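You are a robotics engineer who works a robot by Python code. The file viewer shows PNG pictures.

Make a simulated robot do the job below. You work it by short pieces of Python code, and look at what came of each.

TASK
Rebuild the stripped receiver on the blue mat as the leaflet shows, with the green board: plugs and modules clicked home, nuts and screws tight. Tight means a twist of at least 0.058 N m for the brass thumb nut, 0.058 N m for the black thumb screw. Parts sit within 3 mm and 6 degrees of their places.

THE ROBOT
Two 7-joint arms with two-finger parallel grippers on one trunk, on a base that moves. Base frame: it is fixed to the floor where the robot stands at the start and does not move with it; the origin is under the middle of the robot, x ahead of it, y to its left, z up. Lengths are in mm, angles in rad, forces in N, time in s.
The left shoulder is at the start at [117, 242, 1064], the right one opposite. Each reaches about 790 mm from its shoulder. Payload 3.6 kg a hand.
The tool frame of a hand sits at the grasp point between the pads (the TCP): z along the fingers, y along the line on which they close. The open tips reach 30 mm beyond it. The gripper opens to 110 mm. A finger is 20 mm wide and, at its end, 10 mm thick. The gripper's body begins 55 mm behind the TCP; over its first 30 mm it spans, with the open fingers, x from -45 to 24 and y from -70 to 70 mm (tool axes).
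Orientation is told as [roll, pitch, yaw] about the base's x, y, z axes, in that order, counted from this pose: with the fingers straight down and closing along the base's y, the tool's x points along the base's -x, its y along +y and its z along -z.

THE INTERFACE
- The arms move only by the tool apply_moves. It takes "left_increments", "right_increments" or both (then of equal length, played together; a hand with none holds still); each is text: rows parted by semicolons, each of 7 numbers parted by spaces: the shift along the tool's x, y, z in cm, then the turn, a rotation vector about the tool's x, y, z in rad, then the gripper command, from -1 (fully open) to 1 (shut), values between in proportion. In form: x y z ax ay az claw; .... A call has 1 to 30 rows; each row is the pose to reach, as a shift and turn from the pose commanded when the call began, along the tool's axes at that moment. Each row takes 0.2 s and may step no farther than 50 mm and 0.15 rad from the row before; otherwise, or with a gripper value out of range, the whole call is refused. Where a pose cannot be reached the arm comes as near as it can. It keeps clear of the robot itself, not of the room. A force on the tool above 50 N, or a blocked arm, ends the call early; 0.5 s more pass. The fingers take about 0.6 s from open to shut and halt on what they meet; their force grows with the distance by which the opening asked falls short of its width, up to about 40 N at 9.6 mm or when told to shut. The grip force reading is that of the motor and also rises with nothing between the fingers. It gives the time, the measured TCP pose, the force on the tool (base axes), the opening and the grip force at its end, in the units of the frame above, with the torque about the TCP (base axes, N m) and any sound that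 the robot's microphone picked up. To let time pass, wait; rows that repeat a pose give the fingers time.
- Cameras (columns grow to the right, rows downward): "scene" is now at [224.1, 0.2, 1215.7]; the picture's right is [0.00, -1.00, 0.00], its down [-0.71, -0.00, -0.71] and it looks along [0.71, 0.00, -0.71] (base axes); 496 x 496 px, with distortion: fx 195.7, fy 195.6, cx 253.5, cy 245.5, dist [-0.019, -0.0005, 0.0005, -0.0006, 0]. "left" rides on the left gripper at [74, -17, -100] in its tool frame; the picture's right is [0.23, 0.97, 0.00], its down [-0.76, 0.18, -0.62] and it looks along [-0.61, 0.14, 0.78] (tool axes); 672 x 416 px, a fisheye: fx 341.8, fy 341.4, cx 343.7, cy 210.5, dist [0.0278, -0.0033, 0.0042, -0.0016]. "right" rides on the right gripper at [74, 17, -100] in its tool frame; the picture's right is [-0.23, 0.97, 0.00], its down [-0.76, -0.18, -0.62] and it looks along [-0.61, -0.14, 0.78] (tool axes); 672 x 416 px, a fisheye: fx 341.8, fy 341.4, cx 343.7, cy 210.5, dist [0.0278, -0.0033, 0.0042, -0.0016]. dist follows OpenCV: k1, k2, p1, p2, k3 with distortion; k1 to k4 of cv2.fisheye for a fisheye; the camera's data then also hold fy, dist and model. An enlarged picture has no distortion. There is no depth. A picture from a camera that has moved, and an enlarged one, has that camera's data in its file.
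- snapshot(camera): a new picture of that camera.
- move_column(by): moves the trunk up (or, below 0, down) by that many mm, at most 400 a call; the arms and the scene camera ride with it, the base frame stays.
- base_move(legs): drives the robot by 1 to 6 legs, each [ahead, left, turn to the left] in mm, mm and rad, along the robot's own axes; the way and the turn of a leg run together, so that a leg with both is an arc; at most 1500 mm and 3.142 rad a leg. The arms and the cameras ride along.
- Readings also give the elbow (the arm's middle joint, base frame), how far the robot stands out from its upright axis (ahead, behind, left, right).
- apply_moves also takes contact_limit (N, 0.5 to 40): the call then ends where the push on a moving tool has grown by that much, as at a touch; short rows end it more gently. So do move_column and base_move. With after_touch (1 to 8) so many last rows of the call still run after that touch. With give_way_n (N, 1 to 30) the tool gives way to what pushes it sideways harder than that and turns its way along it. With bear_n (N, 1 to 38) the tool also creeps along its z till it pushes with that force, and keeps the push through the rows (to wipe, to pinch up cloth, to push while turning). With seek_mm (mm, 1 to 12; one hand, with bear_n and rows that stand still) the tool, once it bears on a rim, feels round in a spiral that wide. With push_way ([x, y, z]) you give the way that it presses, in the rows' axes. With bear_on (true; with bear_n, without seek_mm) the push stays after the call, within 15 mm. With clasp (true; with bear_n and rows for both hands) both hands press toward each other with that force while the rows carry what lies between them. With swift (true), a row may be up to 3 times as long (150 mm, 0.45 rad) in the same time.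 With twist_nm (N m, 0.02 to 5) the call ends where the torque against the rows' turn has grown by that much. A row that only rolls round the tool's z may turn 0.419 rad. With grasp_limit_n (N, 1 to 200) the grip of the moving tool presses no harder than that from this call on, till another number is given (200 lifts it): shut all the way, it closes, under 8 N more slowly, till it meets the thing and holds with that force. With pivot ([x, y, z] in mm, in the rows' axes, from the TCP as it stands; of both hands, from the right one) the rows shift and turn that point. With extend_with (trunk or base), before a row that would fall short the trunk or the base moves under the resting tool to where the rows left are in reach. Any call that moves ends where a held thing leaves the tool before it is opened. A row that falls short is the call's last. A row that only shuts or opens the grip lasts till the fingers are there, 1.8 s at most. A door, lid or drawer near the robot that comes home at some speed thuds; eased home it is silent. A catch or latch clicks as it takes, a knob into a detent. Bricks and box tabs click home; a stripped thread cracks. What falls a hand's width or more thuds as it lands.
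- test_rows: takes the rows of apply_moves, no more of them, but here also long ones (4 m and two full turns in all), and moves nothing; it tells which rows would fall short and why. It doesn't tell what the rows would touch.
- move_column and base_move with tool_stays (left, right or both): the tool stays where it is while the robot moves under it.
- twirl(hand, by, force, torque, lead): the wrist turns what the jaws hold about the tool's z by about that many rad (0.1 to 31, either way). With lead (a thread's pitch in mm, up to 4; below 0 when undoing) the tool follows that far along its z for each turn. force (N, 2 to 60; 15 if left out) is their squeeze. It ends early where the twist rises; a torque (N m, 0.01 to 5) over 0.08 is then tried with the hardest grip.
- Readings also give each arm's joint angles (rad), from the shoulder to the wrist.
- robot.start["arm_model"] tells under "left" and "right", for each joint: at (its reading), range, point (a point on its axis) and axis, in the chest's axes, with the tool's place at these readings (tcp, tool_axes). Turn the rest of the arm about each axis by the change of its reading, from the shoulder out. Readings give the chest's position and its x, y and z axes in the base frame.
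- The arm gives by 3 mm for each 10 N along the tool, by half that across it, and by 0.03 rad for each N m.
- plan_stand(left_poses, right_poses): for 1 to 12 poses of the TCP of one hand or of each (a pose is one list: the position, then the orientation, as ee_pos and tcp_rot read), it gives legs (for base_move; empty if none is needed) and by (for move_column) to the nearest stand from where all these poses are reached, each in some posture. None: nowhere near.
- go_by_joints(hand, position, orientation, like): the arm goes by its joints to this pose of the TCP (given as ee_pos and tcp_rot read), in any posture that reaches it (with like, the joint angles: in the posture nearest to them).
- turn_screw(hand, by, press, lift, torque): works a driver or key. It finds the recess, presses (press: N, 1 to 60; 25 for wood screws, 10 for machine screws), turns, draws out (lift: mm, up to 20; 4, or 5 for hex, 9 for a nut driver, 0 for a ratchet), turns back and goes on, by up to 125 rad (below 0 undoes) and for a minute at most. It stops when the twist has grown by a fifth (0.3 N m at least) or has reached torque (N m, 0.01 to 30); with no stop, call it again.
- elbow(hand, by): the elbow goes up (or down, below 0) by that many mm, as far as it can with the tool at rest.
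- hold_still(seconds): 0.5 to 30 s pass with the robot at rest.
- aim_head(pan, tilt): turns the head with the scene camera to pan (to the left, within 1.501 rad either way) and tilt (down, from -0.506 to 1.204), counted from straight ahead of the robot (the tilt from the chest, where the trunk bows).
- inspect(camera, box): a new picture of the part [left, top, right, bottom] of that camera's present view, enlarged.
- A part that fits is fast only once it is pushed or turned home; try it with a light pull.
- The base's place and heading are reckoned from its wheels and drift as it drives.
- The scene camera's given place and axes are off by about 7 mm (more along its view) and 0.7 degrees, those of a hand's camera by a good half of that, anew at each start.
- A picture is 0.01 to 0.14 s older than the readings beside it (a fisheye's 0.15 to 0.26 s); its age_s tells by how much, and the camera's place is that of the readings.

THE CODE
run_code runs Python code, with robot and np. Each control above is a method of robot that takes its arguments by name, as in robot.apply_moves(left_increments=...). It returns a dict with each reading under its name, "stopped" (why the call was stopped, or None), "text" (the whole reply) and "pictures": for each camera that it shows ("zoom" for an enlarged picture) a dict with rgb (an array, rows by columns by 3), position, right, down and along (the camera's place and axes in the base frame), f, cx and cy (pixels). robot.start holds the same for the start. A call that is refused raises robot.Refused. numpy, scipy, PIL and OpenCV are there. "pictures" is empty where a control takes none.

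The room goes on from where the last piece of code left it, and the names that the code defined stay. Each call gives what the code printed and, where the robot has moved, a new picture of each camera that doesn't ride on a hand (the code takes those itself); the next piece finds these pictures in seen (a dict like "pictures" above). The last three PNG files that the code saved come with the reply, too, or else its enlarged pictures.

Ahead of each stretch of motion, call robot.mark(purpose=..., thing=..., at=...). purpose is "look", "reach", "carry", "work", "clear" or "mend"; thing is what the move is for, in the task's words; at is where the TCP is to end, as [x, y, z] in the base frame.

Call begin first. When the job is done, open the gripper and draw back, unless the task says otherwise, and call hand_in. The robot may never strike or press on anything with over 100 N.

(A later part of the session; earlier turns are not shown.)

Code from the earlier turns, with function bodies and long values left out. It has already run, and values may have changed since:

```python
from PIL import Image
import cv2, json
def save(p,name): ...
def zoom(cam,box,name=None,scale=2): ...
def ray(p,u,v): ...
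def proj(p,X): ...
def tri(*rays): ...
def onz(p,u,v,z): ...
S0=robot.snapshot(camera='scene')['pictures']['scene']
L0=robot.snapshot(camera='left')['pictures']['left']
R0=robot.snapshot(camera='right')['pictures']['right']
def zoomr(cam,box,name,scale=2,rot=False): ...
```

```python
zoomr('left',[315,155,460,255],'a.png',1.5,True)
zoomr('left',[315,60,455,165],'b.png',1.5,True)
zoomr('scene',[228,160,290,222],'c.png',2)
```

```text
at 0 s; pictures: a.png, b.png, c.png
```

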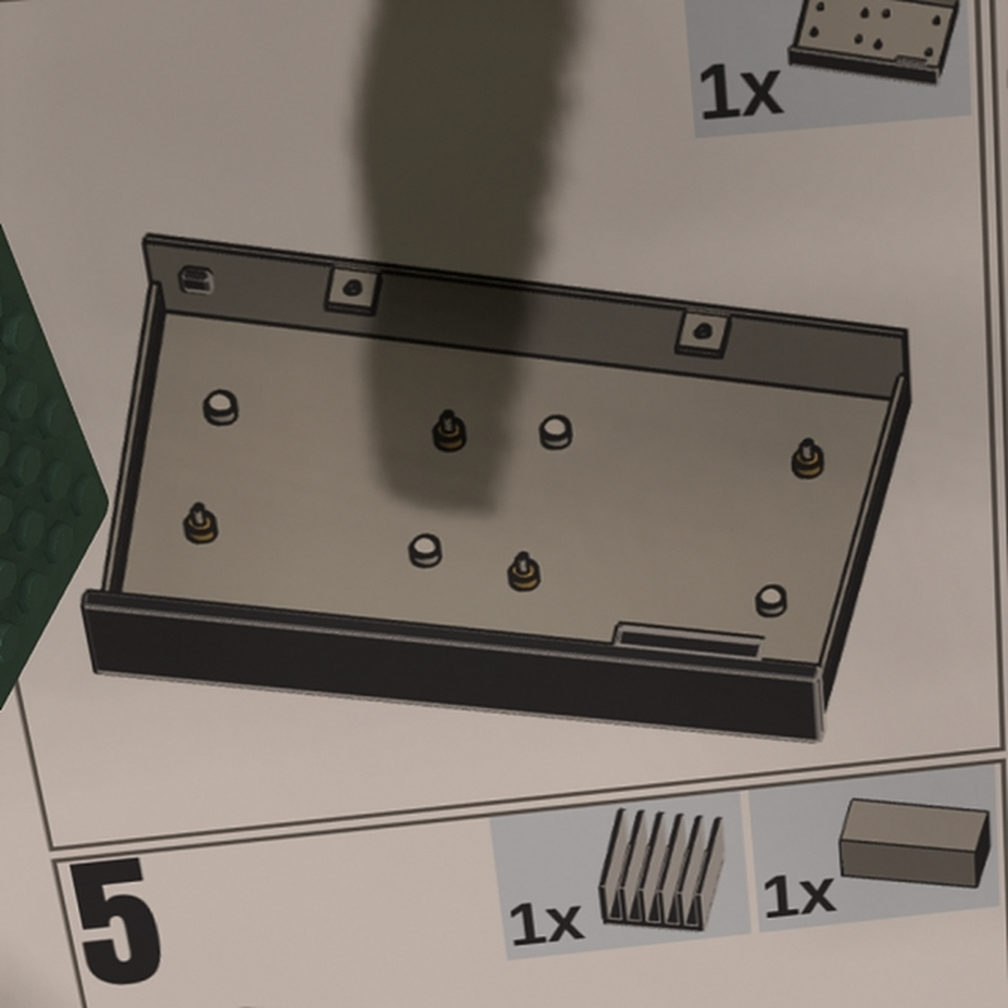

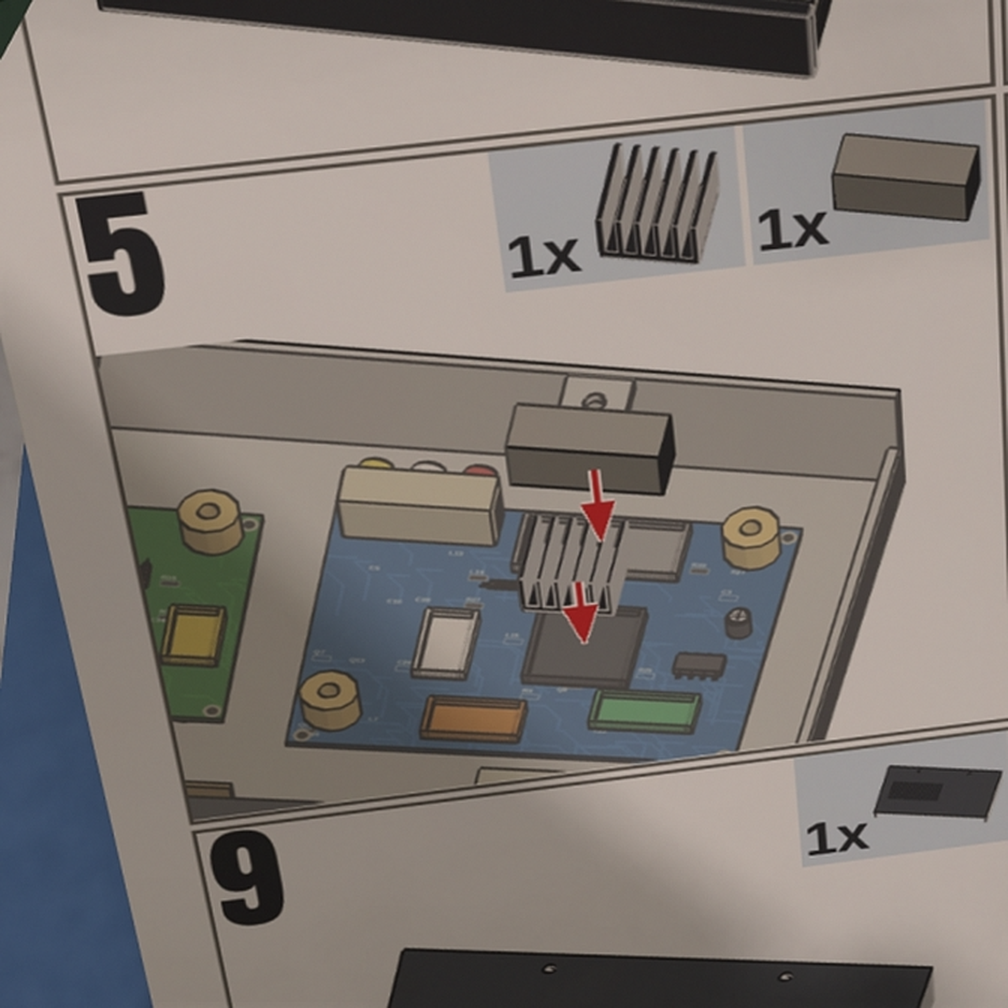

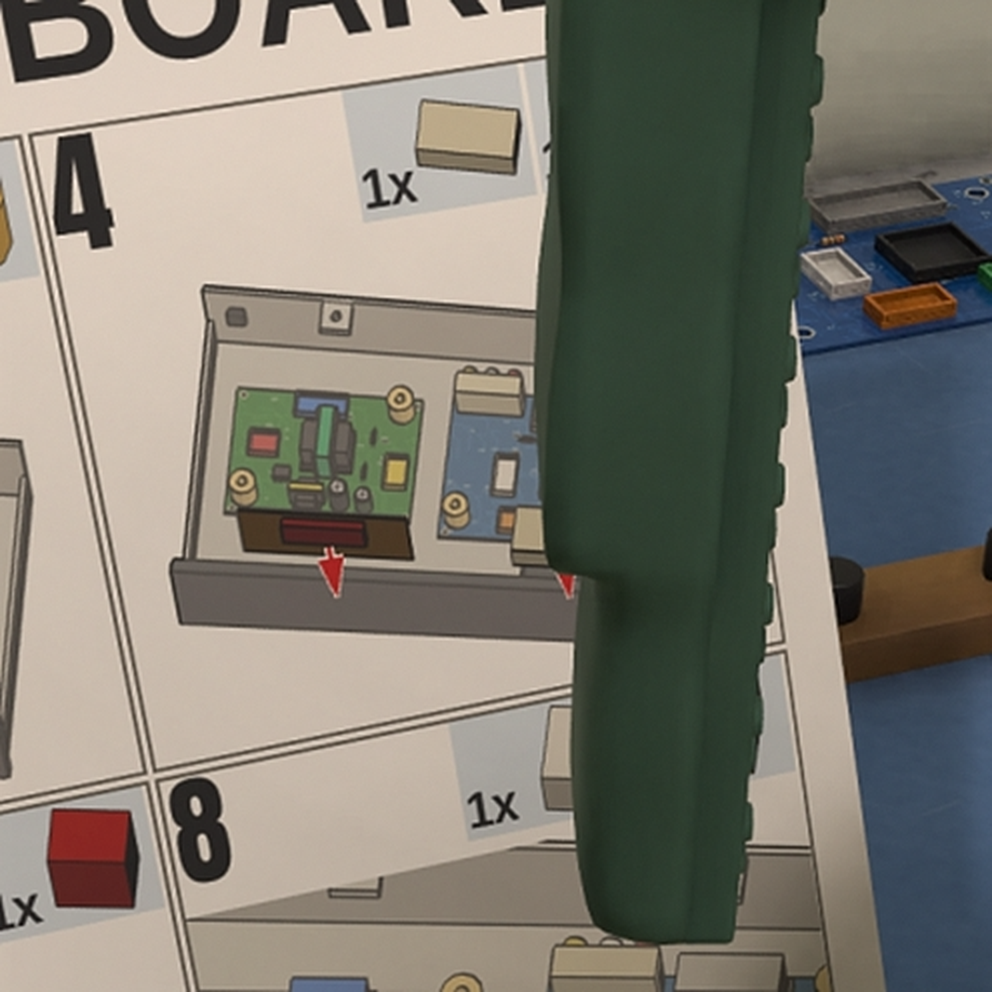

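```python
robot.mark(purpose='look',thing='receiver behind the leaflet',at=[404,-82,1515])
r=robot.move_column(by=400)
print(r['text'])
r=robot.aim_head(pan=0.2,tilt=1.0)
print(r['text'])
```

```text
time_s: 5.3
left_ee_pos: [474.0, 228.0, 1471.5]
left_tcp_rot: [0.0, -0.003, 0.0]
left_ft_force: [-0.4, 0.0, -0.1]
left_torque: [0.01, 0.01, -0.01]
left_gripper_width: 110.0
left_grip_force: 0.0
left_joint angles: [2.208, 0.632, -1.915, 1.445, 2.754, -2.07, 1.454]
left_elbow: [244.4, 402.1, 1616.7]
right_ee_pos: [404.3, -82.6, 1514.8]
right_tcp_rot: [-0.002, 0.003, -0.001]
right_ft_force: [0.4, -0.9, -0.2]
right_torque: [0.0, -0.01, 0.02]
right_gripper_width: 110.0
right_grip_force: 0.1
right_joint angles: [2.272, 0.372, -1.761, 1.518, -1.639, 2.079, -2.726]
right_elbow: [260.8, -331.6, 1655.0]
trunk travel left (down, up): [-582.0, 181.0]
robot x, y, heading: [-3.0, 3.0, -0.0]
stands out: [524.0, 270.0, 480.0, 397.0]
chest position: [4.0, 0.2, 1467.4]
chest axes: [[1.0, 0.0, -0.01], [0.0, 1.0, -0.0001], [0.01, 0.0001, 1.0]]
head pan, tilt: [0.002, 0.784]
time_s: 6.5
left_ee_pos: [474.0, 227.5, 1473.3]
left_tcp_rot: [0.0, -0.005, 0.0]
left_ft_force: [0.7, -0.4, -0.1]
left_torque: [0.0, 0.03, -0.02]
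left_gripper_width: 110.0
left_grip_force: 0.1
left_joint angles: [2.21, 0.632, -1.915, 1.445, 2.754, -2.072, 1.454]
left_elbow: [244.4, 402.1, 1616.7]
right_ee_pos: [403.2, -82.4, 1515.2]
right_tcp_rot: [-0.002, 0.003, -0.001]
right_ft_force: [0.5, -0.9, 0.8]
right_torque: [0.01, 0.01, 0.0]
right_gripper_width: 110.0
right_grip_force: 0.0
right_joint angles: [2.274, 0.372, -1.761, 1.517, -1.639, 2.079, -2.728]
right_elbow: [259.4, -330.0, 1656.1]
trunk travel left (down, up): [-582.0, 181.0]
robot x, y, heading: [-3.0, 3.0, -0.0]
stands out: [523.0, 270.0, 479.0, 397.0]
chest position: [4.0, 0.1, 1467.4]
chest axes: [[1.0, 0.0, -0.0099], [0.0, 1.0, -0.0001], [0.0099, 0.0001, 1.0]]
head pan, tilt: [0.201, 0.998]
at 6 s; pictures: scene
```

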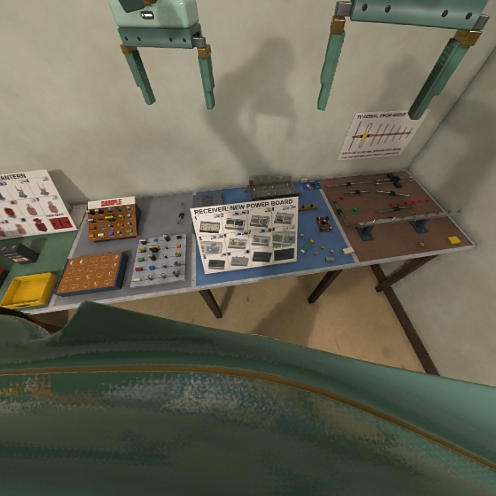

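```python
S1=seen['scene']
np.set_printoptions(precision=3,suppress=True,linewidth=160)
print({k:v for k,v in S1.items() if k!='rgb'})
Z1=zoomr('scene',[185,150,365,290],'a.png',2)
Z2=zoomr('scene',[240,160,335,240],'b.png',2)
L1=robot.snapshot(camera='left')['pictures']['left']
R1=robot.snapshot(camera='right')['pictures']['right']
Image.fromarray(np.vstack([L1['rgb'],R1['rgb']]).astype(np.uint8)).save('c.png')
```

```text
{'position': array([  87.8,   14.8, 1603.3]), 'right': array([ 0.199, -0.98 ,  0.   ]), 'down': array([-0.824, -0.168, -0.541]), 'along': array([ 0.53 ,  0.108, -0.841]), 'f': 195.7, 'cx': 253.5, 'cy': 245.5, 'fy': 195.6, 'dist': array([-0.019, -0.001,  0.001, -0.001,  0.   ]), 'model': 'radial', 'age_s': 0.05}
at 6 s; pictures: a.png, b.png, c.png
```

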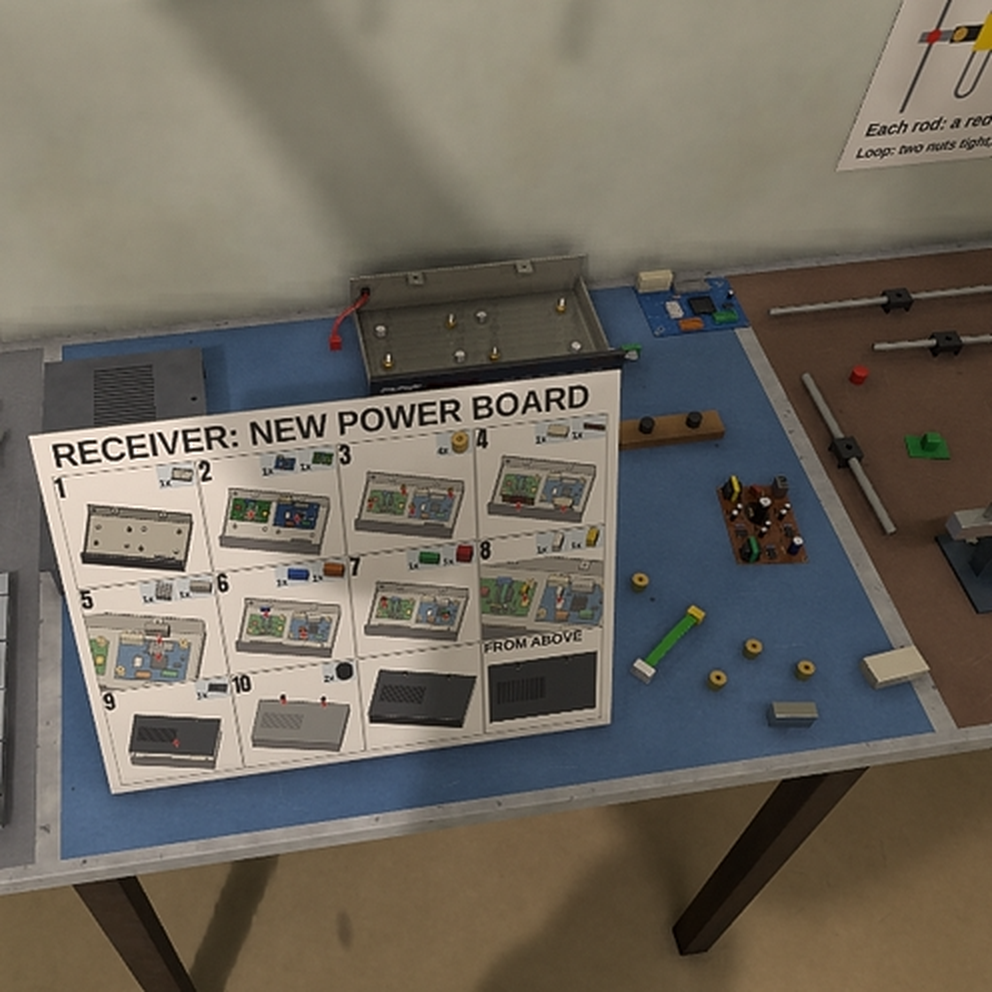

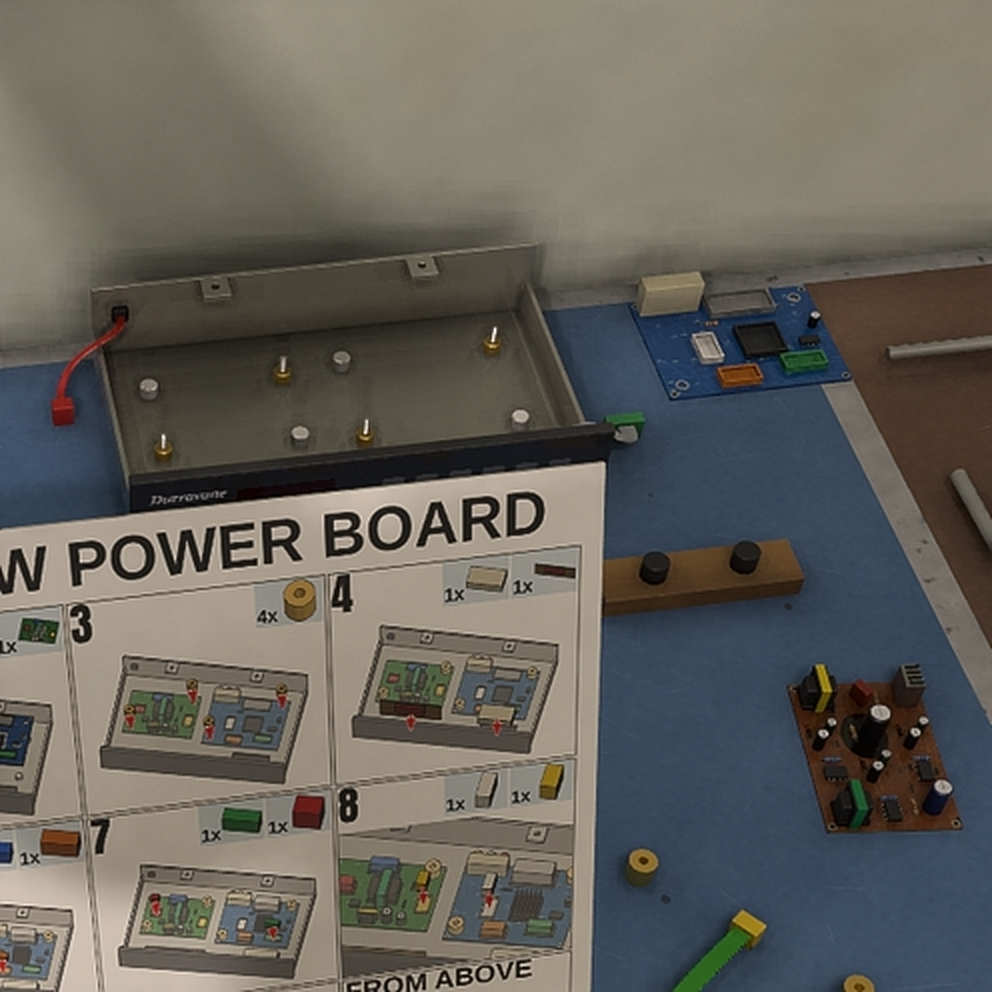

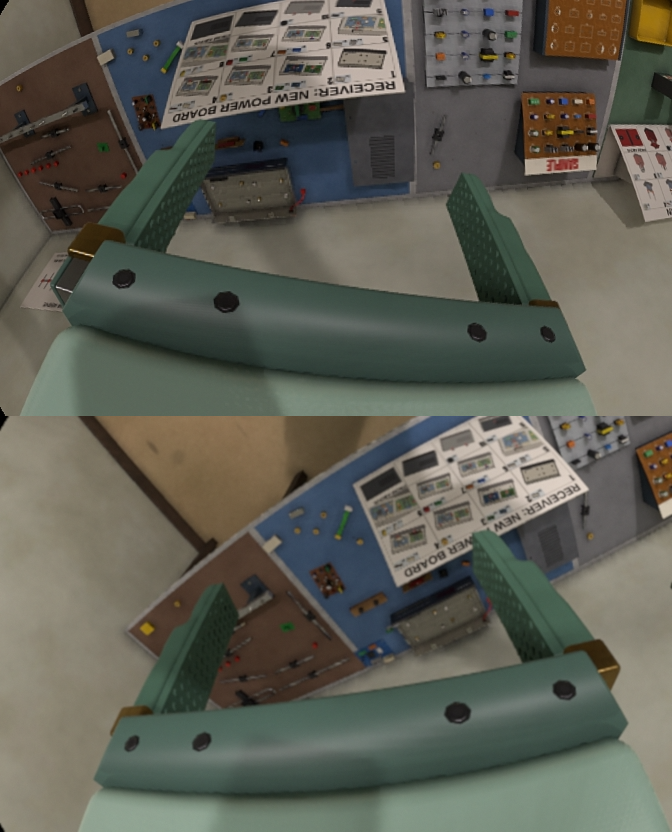

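```python
Z3=zoomr('left',[190,80,420,240],'a.png',2,True)
Z4=zoomr('left',[205,95,325,215],'b.png',1.5,True)
Z5=zoomr('right',[340,120,500,260],'c.png',1.5,True)
```

```text
at 6 s; pictures: a.png, b.png, c.png
```

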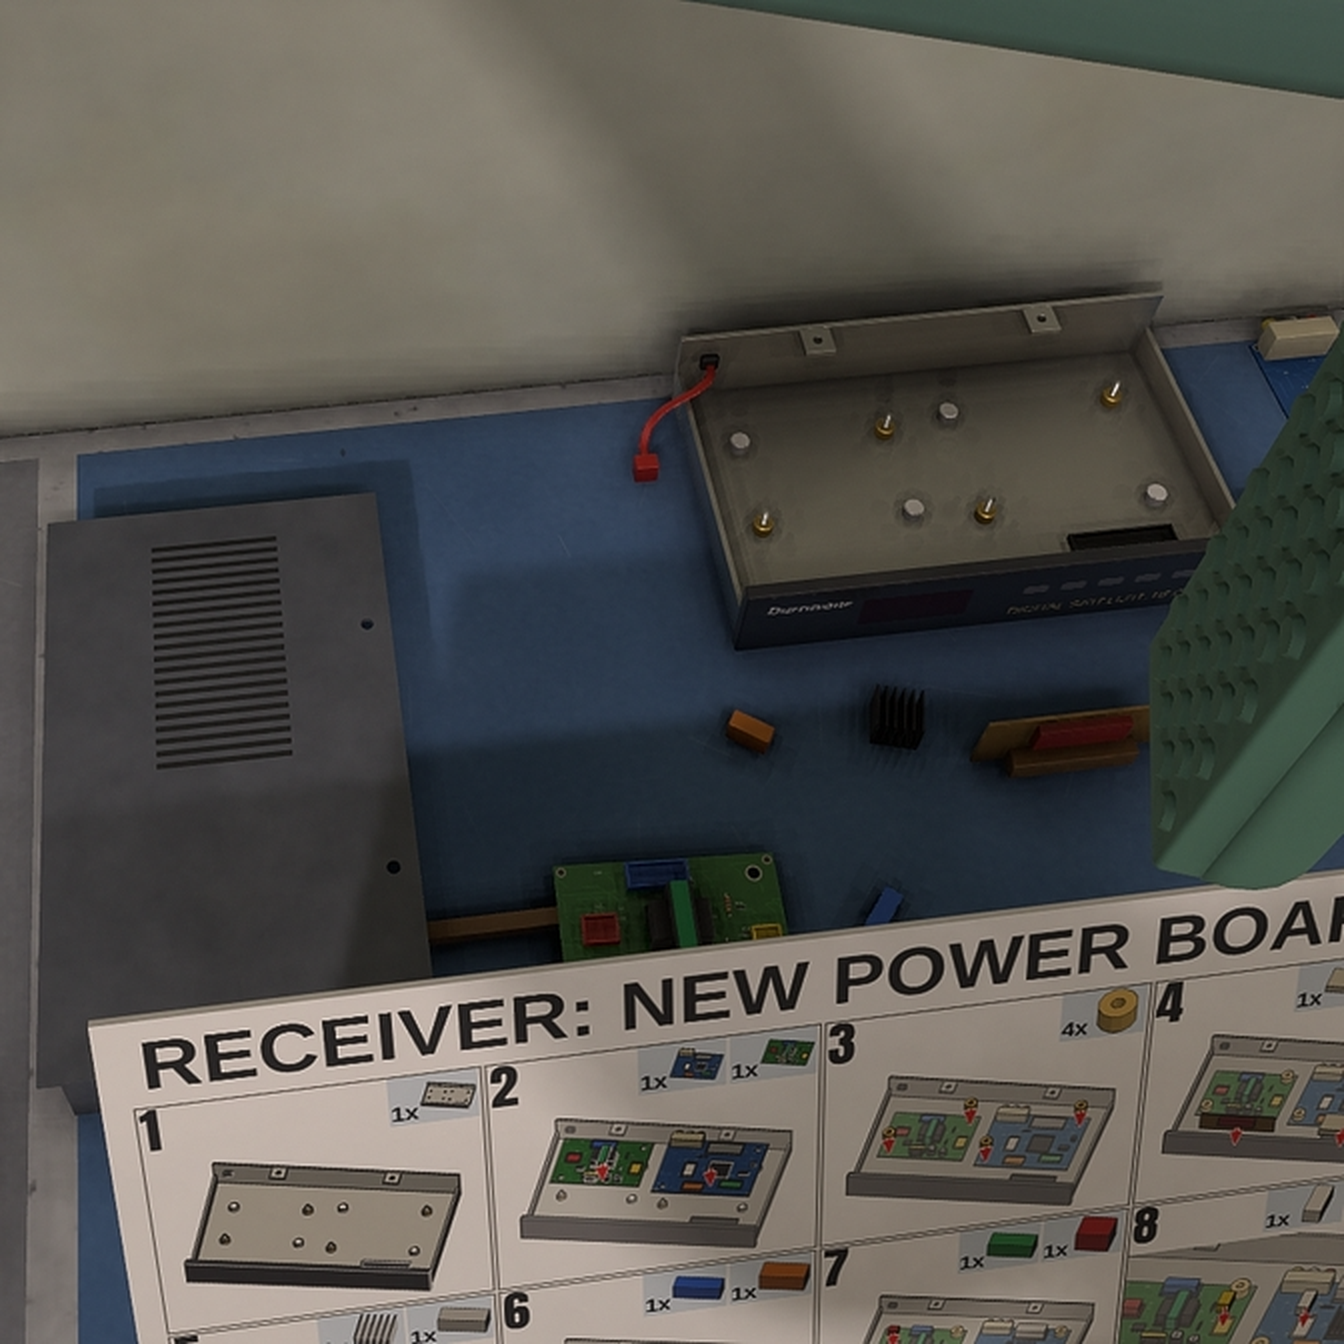

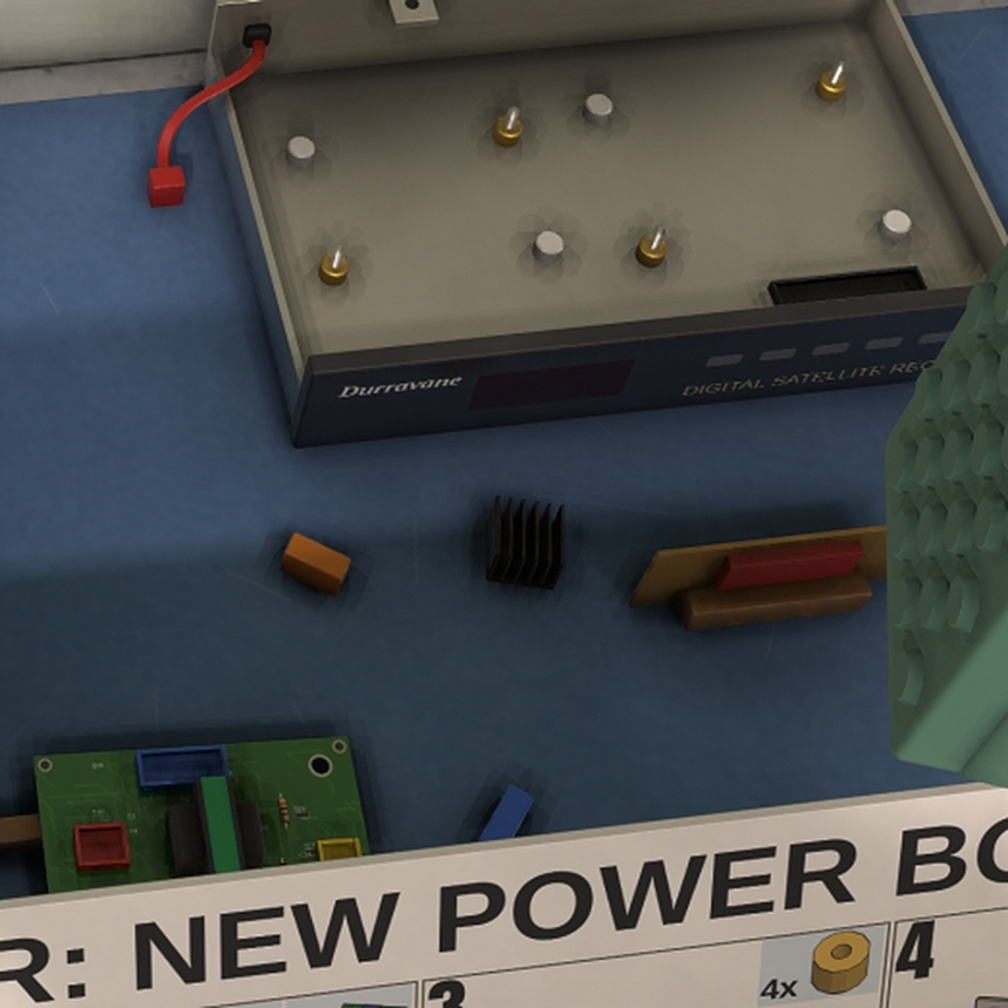

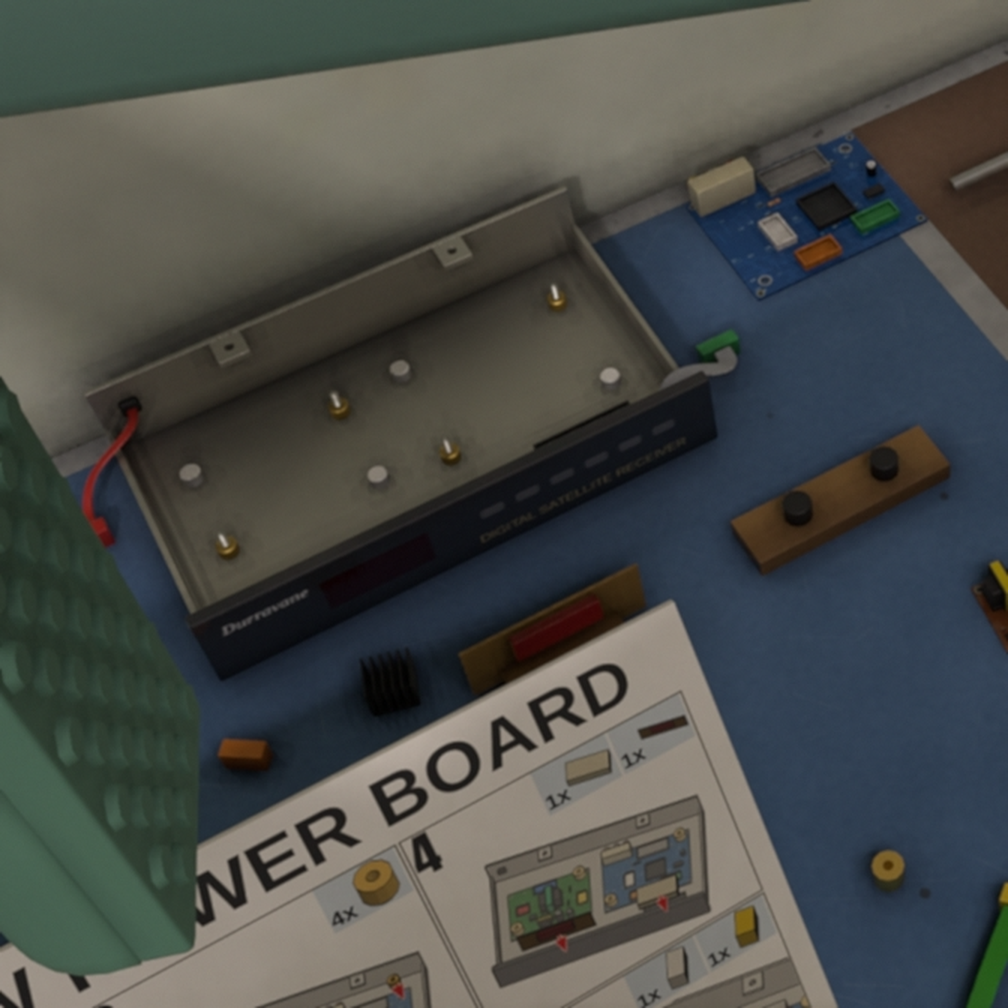

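```python
def V(p,scale,rot=False):
    # view of a picture as displayed (scaled, maybe turned by 180 deg)
    q=dict(p); h,w=p['rgb'].shape[:2]
    cx,cy=p['cx'],p['cy']
    if rot:
        cx=w-1-cx; cy=h-1-cy; q['right']=-np.array(p['right']); q['down']=-np.array(p['down'])
    q['f']=p['f']*scale; q['cx']=(cx+0.5)*scale-0.5; q['cy']=(cy+0.5)*scale-0.5
    if 'fy' in p: q['fy']=p['fy']*scale
    return q
z1,z2,z3,z4,z5=V(Z1,2),V(Z2,2),V(Z3,2,True),V(Z4,1.5,True),V(Z5,1.5,True)
np.set_printoptions(precision=1,suppress=True,linewidth=160)
pts={'stud FL base':[(z2,163,451),(z4,333,269),(z5,227,547)],
'stud BL':[(z2,282,374),(z4,508,131),(z5,338,406)],
'stud FR':[(z2,364,435),(z4,651,250),(z5,450,452)],
'stud BR':[(z2,492,344),(z4,831,86),(z5,556,298)],
'tabL':[(z2,215,287),(z3,818,340),(z5,229,347)],
'tabR':[(z2,421,266),(z3,1041,318),(z5,452,251)],
'back top L':[(z2,92,289),(z3,682,338),(z5,86,394)],
'back top R':[(z2,538,244),(z3,1162,294),(z5,566,186)],
'front bot L':[(z4,295,445),(z5,221,678)],
'leaf TR':[(z2,604,462),(z5,673,601)],
'leaf TL':[(z1,29,435),(z3,89,1021)],
'cover BL':[(z1,47,365),(z3,48,523)],
'cover BR':[(z1,202,348),(z3,375,492)],
'nut1':[(z2,642,861),(z5,888,865)],
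'screw1':[(z2,654,562),(z5,797,502)],
'screw2':[(z2,745,551),(z5,884,459)],
'blue FL':[(z2,670,399),(z5,757,301)],
'blue FR':[(z2,852,380),(z5,929,221)],
}
th=0.35
def T(X): return np.array([X[0]*np.cos(th)+X[1]*np.sin(th),-X[0]*np.sin(th)+X[1]*np.cos(th),X[2]])
for k,v in pts.items():
    X,res=tri(*[ray(*a) for a in v]); print(k,X,T(X),res)
for k,(p,u,v) in {'mat FL':(z1,61,859),'mat FR':(z1,932,733),'mat BL':(z1,62,346),'table back':(z3,0,437),'table back2':(z3,670,374),'table front':(z1,0,888),'tf2':(z1,992,745),'leafBL':(z1,110,793),'leafBR':(z1,611,723),'greenBL':(z4,34,757),'greenBR':(z4,349,737),'orange':(z4,316,560),'heatsink':(z4,525,560),'blueplug':(z4,505,815),'display':(z4,780,600)}.items():
    X=onz(p,u,v,815); print(k,X,T(X))
```

```text
stud FL base [916.9 167.7 827.1] [ 918.8 -156.9  827.1] [4.9 5.3 1.4]
stud BL [989.5 113.6 828.6] [ 968.5 -232.6  828.6] [5.2 5.2 1.3]
stud FR [949.1  61.3 828.4] [ 912.5 -267.9  828.4] [4.7 5.1 0.5]
stud BR [1036.6    0.6  829.1] [ 973.9 -354.8  829.1] [4.6 4.8 0.5]
tabL [1006.6  155.9  867.6] [ 999.  -198.7  867.6] [5.3 5.4 0.8]
tabR [1047.    46.4  867.1] [ 999.5 -315.4  867.1] [5.1 5.5 0.5]
back top L [993.9 223.  865.6] [1010.1 -131.4  865.6] [5.2 5.5 1.2]
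back top R [1080.1  -15.   866. ] [1009.5 -384.4  866. ] [4.3 4.6 0.4]
front bot L [841.3 168.7 836.5] [ 848.1 -130.1  836.5] [2. 2.]
leaf TR [ 686.7  -42.7 1063.7] [ 630.4 -275.6 1063.7] [1. 1.]
leaf TL [ 543.8  345.8 1064.8] [ 629.4  138.4 1064.8] [4.1 4.1]
cover BL [837.1 509.1 831.1] [961.  191.2 831.1] [4.2 4.2]
cover BR [884.3 355.6 841. ] [952.6  30.8 841. ] [4.7 4.7]
nut1 [ 689.6 -106.1  821.6] [ 611.4 -336.1  821.6] [0.3 0.3]
screw1 [883.8 -99.4 823.6] [ 796.2 -396.4  823.6] [1. 1.]
screw2 [ 895.6 -145.   829.1] [ 791.6 -443.3  829.1] [1.2 1.2]
blue FL [1027.7 -101.7  809.6] [ 930.5 -448.   809.6] [0.6 0.6]
blue FR [1062.9 -203.2  810.6] [ 928.8 -555.4  810.6] [1.2 1.2]
mat FL [336.5 314.7 815. ] [424.  180.2 815. ]
mat FR [ 584.9 -355.3  815. ] [ 427.6 -534.3  815. ]
mat BL [880.9 517.8 815. ] [1005.   184.4  815. ]
table back [893.9 555.4 815. ] [1030.2  215.2  815. ]
table back2 [1015.7  222.4  815. ] [1030.3 -139.4  815. ]
table front [305.2 352.  815. ] [407.4 226.  815. ]
tf2 [ 583.2 -403.   815. ] [ 409.7 -578.5  815. ]
leafBL [397.1 295.9 815. ] [474.5 141.8 815. ]
leafBR [541.2 -93.2 815. ] [ 476.4 -273.1  815. ]
greenBL [729.3 231.5 815. ] [764.4 -32.6 815. ]
greenBR [758. 138. 815.] [ 759.3 -130.2  815. ]
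orange [816.  155.2 815. ] [ 819.7 -134.   815. ]
heatsink [831.5  89.4 815. ] [ 811.7 -201.1  815. ]
blueplug [743.8  89.2 815. ] [ 729.3 -171.2  815. ]
display [835.9   8.9 815. ] [ 788.3 -278.3  815. ]
at 6 s; pictures: none, as the robot has not moved
```

```python
Za=zoomr('scene',[320,90,480,250],'a.png',2)
Zb=zoomr('left',[0,190,130,320],'b.png',1.5,True)
Zc=zoomr('scene',[0,150,200,350],'c.png',2)
def B(u,v,z): return np.array([u*np.cos(th)-v*np.sin(th),u*np.sin(th)+v*np.cos(th),z])
for (u,v,z) in [(975,-355,840),(1000,-200,880),(720,-80,840),(850,110,850)]:
    P=list(B(u,v,z))+[0,0,th]
    for side in ('left','right'):
        try:
            r=robot.plan_stand(**{side+'_poses':[P]}); print(side,(u,v,z),r['text'])
        except Exception as e: print(side,e)
```

```text
left (975, -355, 840) legs: [[375.0, -150.0, 0.0], [0.0, 0.0, -0.524]]
by: -300.0
right (975, -355, 840) legs: [[375.0, -150.0, 0.0], [0.0, 0.0, 1.047]]
by: -300.0
left (1000, -200, 880) legs: [[375.0, -150.0, 0.0], [0.0, 0.0, -0.524]]
by: -300.0
right (1000, -200, 880) legs: [[300.0, 0.0, 0.0], [0.0, 0.0, 1.571]]
by: -300.0
left (720, -80, 840) legs: [[75.0, 0.0, 0.0]]
by: -500.0
right (720, -80, 840) legs: [[150.0, 75.0, 0.0], [0.0, 0.0, 0.262]]
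by: -400.0
left (850, 110, 850) legs: [[225.0, 75.0, 0.0]]
by: -300.0
right (850, 110, 850) legs: [[150.0, 75.0, 0.0], [0.0, 0.0, 1.047]]
by: -400.0
at 6 s; pictures: scene, a.png, b.png, c.png
```

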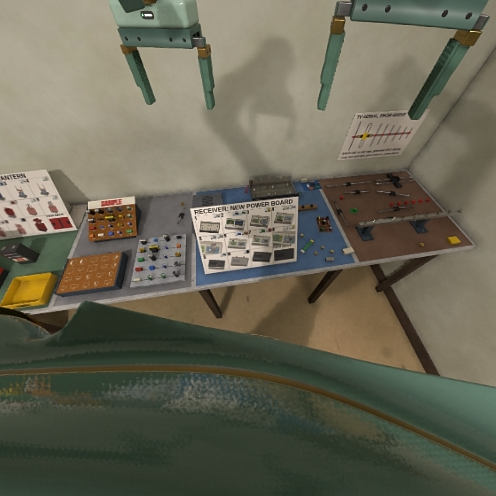

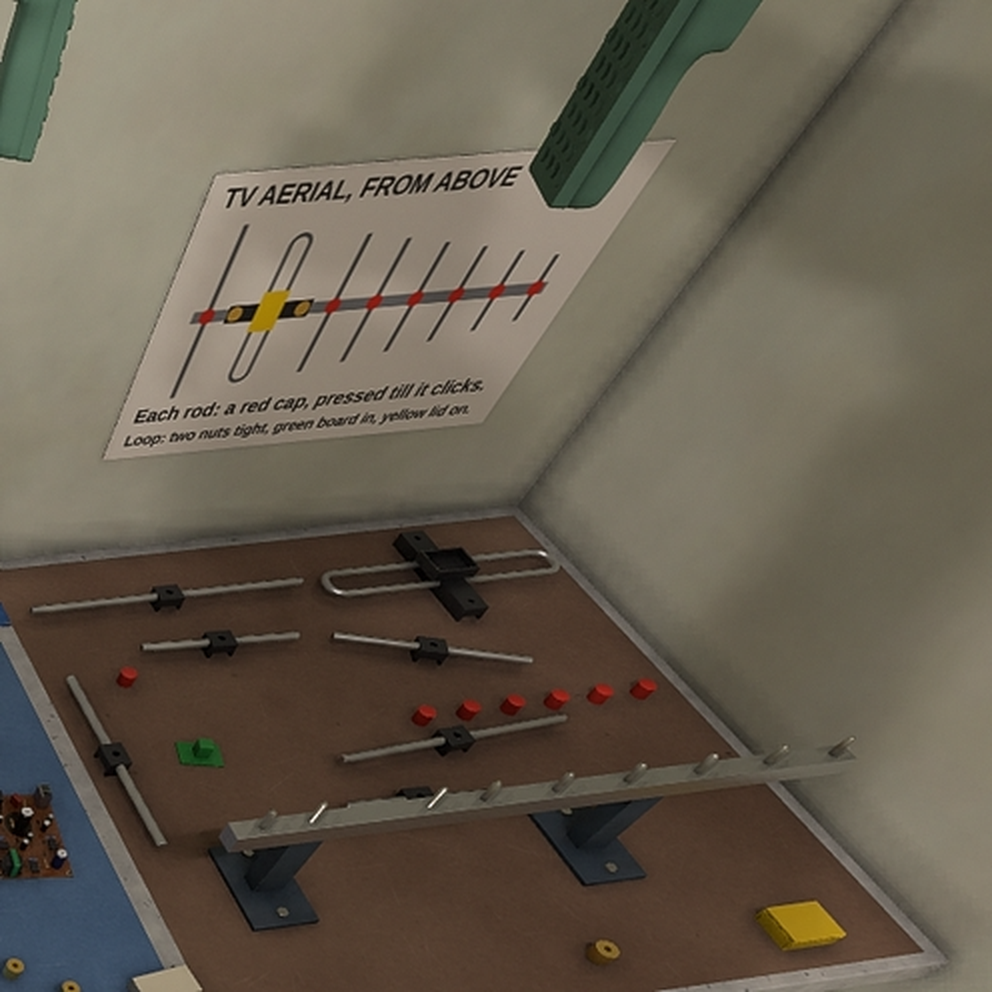

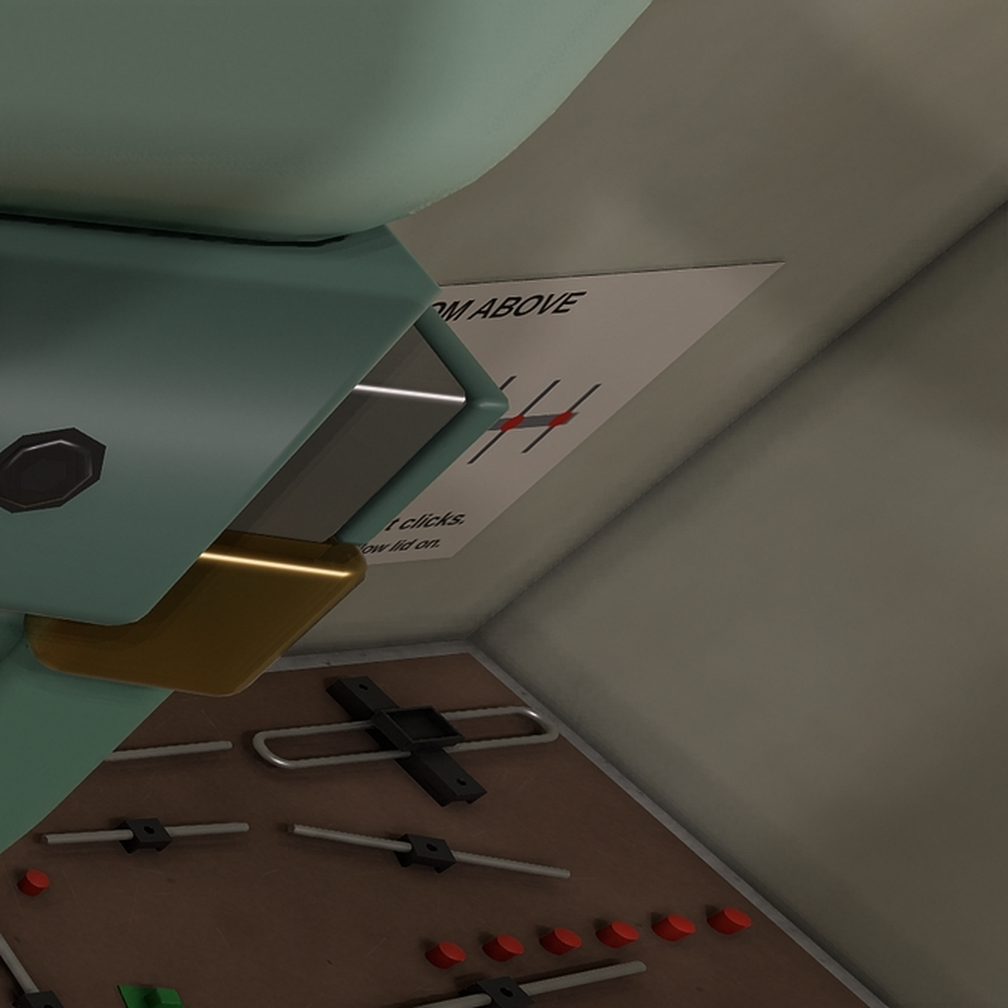

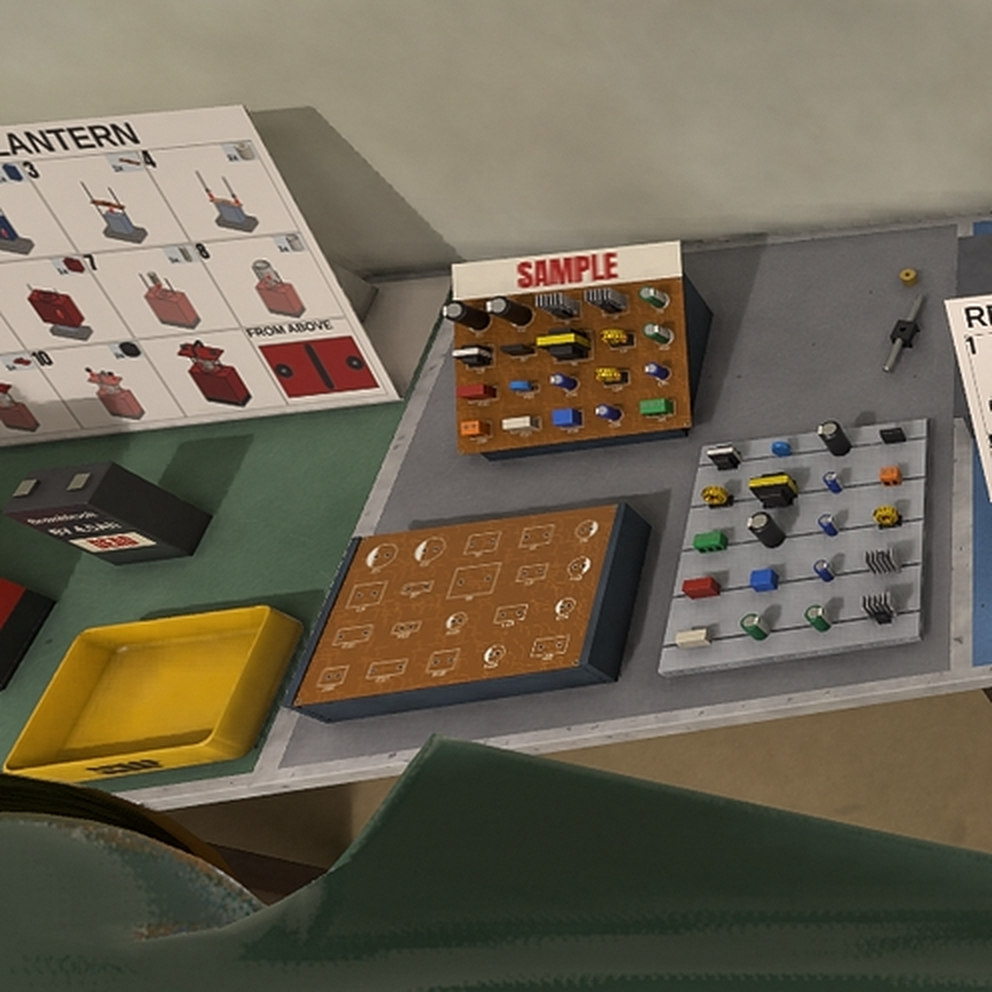

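```python
za=V(Za,2); zb=V(Zb,1.5,True)
for k,v in {'poster BR':[(za,485,422),(zb,455,557)],'poster TR':[(za,677,139),(zb,785,262)],'table corner':[(za,520,507),(zb,474,643)]}.items():
    X,res=tri(*[ray(*a) for a in v]); print(k,X,T(X),res)
for k,(p,u,v) in {'leg2':(z1,690,950),'leg1':(S1,218,317),'leg2 S0':(S0,313,338),'leg1 S0':(S0,184,394),'leg3':(S1,380,292),'rightwall':(S1,432,374)}.items():
    X=onz(p,u,v,0); print(k,X,T(X))
Zd=zoomr('left',[0,0,672,20],'a.png',1.5,False)
print({k:v for k,v in Zd.items() if k!='rgb'})
Ze=zoomr('right',[0,0,672,20],'b.png',1.5,False)
print({k:v for k,v in Ze.items() if k!='rgb'})
```

```text
poster BR [1323.6 -637.8  931.6] [ 1024.6 -1053.    931.6] [3.7 3.7]
poster TR [1326.6 -637.  1180.3] [ 1027.8 -1053.3  1180.3] [3.3 3.3]
table corner [1352.2 -742.6  828. ] [ 1015.6 -1161.2   828. ] [3.9 3.9]
leg2 [ 646.1 -353.2    0. ] [ 485.8 -553.3    0. ]
leg1 [384.2 361.4   0. ] [484.8 207.7   0. ]
leg2 S0 [ 657.4 -355.7    0. ] [ 495.6 -559.6    0. ]
leg1 S0 [383.  349.7   0. ] [479.6 197.2   0. ]
leg3 [ 852.2 -930.4    0. ] [  481.5 -1166.2     0. ]
rightwall [  302.6 -1214.     -0. ] [ -132.  -1244.1    -0. ]
{'position': array([ 398.1,  211.3, 1572.6]), 'right': array([-0.2,  1. , -0. ]), 'down': array([0.8, 0.2, 0.6]), 'along': array([ 0.6,  0.1, -0.8]), 'f': 176.0, 'cx': 377.4, 'cy': 377.4, 'age_s': 0.223}
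{'position': array([ 330.5,  -65.9, 1615.1]), 'right': array([0.2, 1. , 0. ]), 'down': array([ 0.8, -0.2,  0.6]), 'along': array([ 0.6, -0.1, -0.8]), 'f': 176.0, 'cx': 377.4, 'cy': 377.4, 'age_s': 0.165}
at 6 s; pictures: a.png, b.png
```

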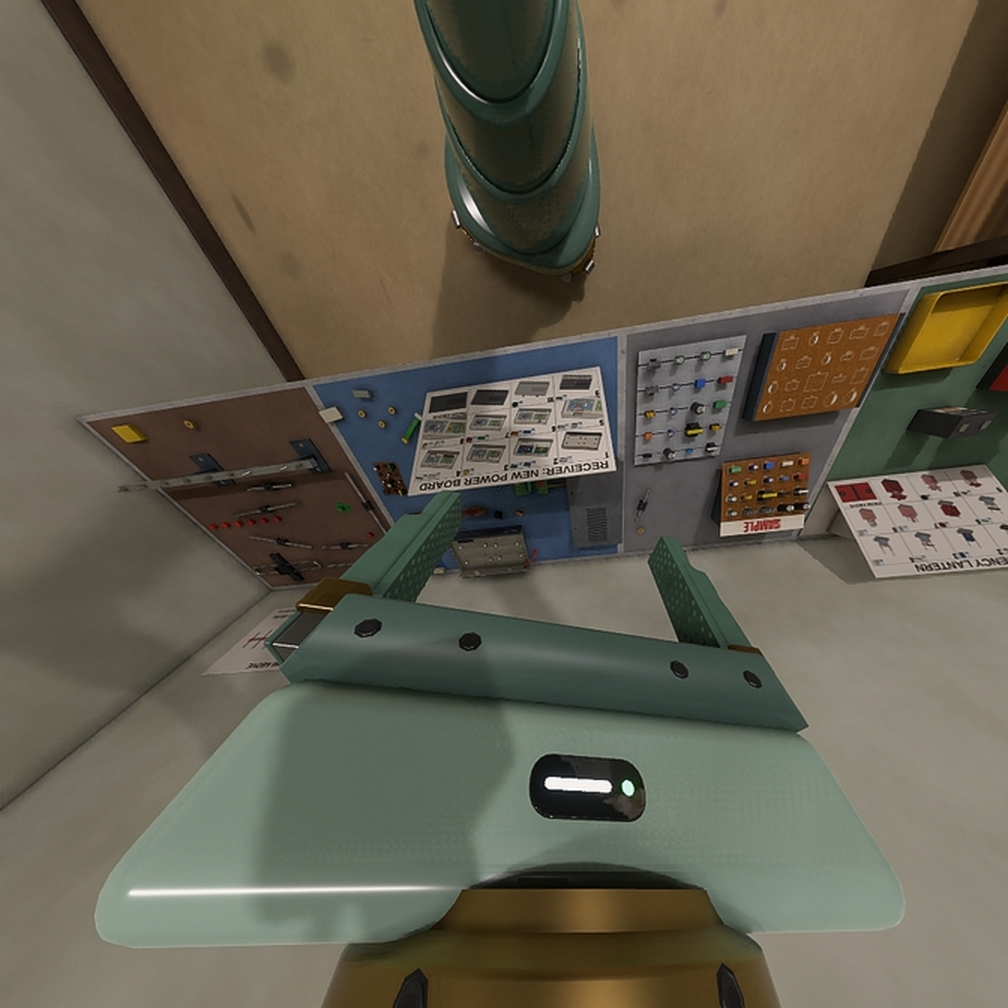

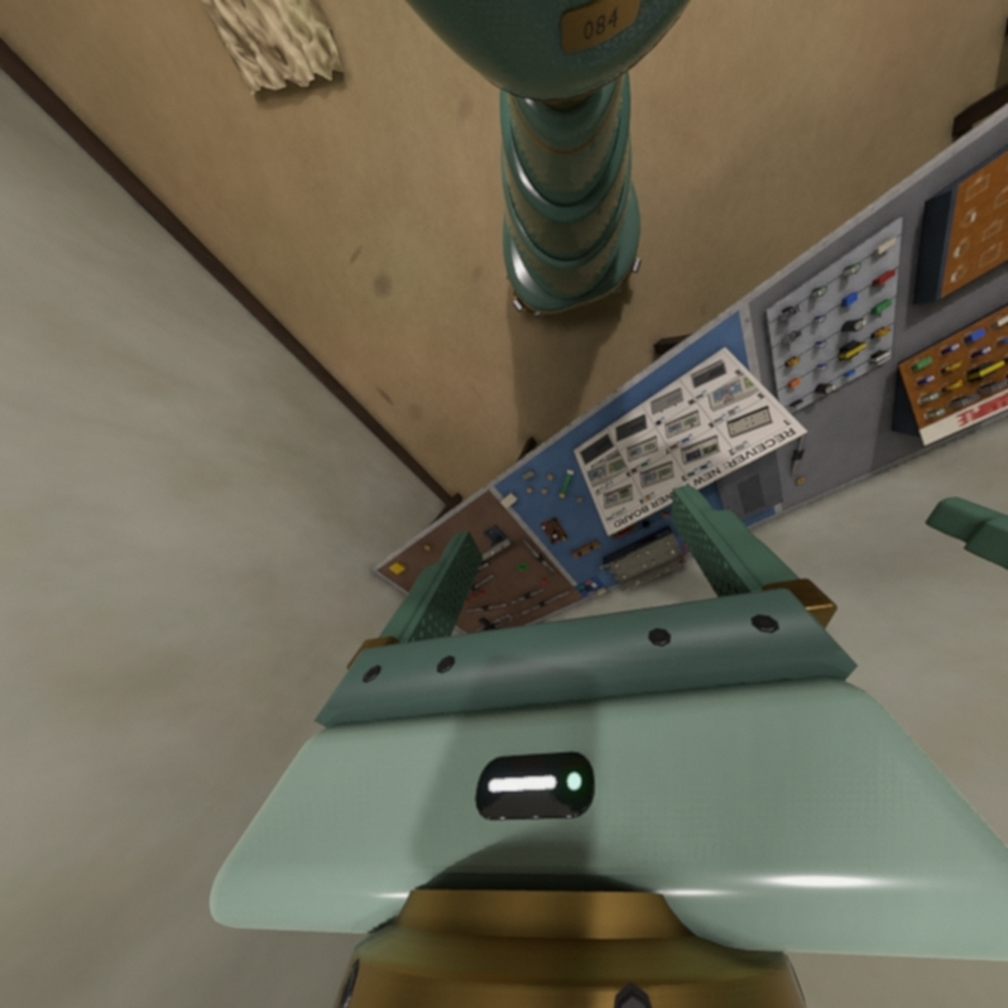

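```python
Zd=zoomr('left',[200,0,500,20],'a.png',1.5,False)
Ze=zoomr('right',[200,0,500,20],'b.png',1.5,False)
zd0=dict(position=np.array([398.1,211.3,1572.6]),right=Zd['right'],down=Zd['down'],along=Zd['along'],f=176*1.5,cx=377.9*1.5-.5,cy=377.9*1.5-.5)
ze0=dict(position=np.array([330.5,-65.9,1615.1]),right=Ze['right'],down=Ze['down'],along=Ze['along'],f=176*1.5,cx=377.9*1.5-.5,cy=377.9*1.5-.5)
im=Image.open('a.png')
for p,l in ((zd0,[(505,103),(525,193),(545,255),(548,275)]),(ze0,[(570,152),(568,207),(566,264),(565,290),(566,310),(575,100)])):
    for u,v in l:
        o,d=ray(p,u,v); print((u,v),o+d*(3-o[1])/d[1])
# side silhouettes: distance of tangent rays from the column axis
def axd(p,u,v):
    o,d=ray(p,u,v); t=-((o[:2]-[-3,3])@d[:2])/(d[:2]@d[:2]); X=o+t*d; return np.hypot(X[0]+3,X[1]-3),X
for p,l in ((zd0,[(415,5),(437,80),(447,140),(447,190),(578,5),(586,60),(592,130),(600,190)]),(ze0,[(500,110),(502,160),(504,220),(508,270),(630,100),(632,150),(639,220)])):
    for u,v in l: print((u,v),axd(p,u,v))
for p,l in ((zd0,[(456,220),(474,252),(590,268),(597,232)]),(ze0,[(518,305),(637,265)])):
    for u,v in l: print((u,v),onz(p,u,v,70))
```

```text
(505, 103) [ 49.6   3.  592.2]
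(525, 193) [ 61.9   3.  260.3]
(545, 255) [  25.2    3.  -557.3]
(548, 275) [  43.4    3.  -901.3]
(570, 152) [ 66.8   3.  827. ]
(568, 207) [ 58.    3.  585.9]
(566, 264) [ 37.1   3.  -19.3]
(565, 290) [   9.7    3.  -754.1]
(566, 310) [   37.1     3.  -1387.8]
(575, 100) [ 86.6   3.  990.4]
(415, 5) (np.float64(117.11685281710794), array([ 76.1, -83.4, 792.8]))
(437, 80) (np.float64(133.2501843855048), array([ 90.5, -91.9, 692.1]))
(447, 140) (np.float64(165.93632351164945), array([ 122.2, -105.9,  606.7]))
(447, 190) (np.float64(218.9845407134218), array([ 179.4, -118.1,  578.6]))
(578, 5) (np.float64(128.08595514867082), array([-27.4, 128.7, 685.2]))
(586, 60) (np.float64(146.29571897413078), array([-24.8, 147.7, 600. ]))
(592, 130) (np.float64(171.44945188669118), array([-18.4, 173.8, 436.7]))
(600, 190) (np.float64(216.46369267091364), array([  1.4, 219.4, 245.7]))
(500, 110) (np.float64(101.28420203389746), array([  6.9, -97.8, 834.6]))
(502, 160) (np.float64(122.02620418691484), array([  16.8, -117.4,  740.3]))
(504, 220) (np.float64(162.4942186570609), array([  44. , -152.5,  595. ]))
(508, 270) (np.float64(213.86873898002298), array([  94.9, -187.2,  456. ]))
(630, 100) (np.float64(111.88698662227411), array([ 54.4,  99.1, 859. ]))
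(632, 150) (np.float64(136.84647593917907), array([ 76.2, 114.6, 785.9]))
(639, 220) (np.float64(199.06759041924295), array([143.6, 137.6, 716.8]))
(456, 220) [ 126.5 -258.5   70. ]
(474, 252) [ 188.2 -195.    70. ]
(590, 268) [128.1 237.9  70. ]
(597, 232) [ 38.2 237.7  70. ]
(518, 305) [ 119.1 -222.6   70. ]
(637, 265) [119.1 269.8  70. ]
at 6 s; pictures: a.png, b.png
```

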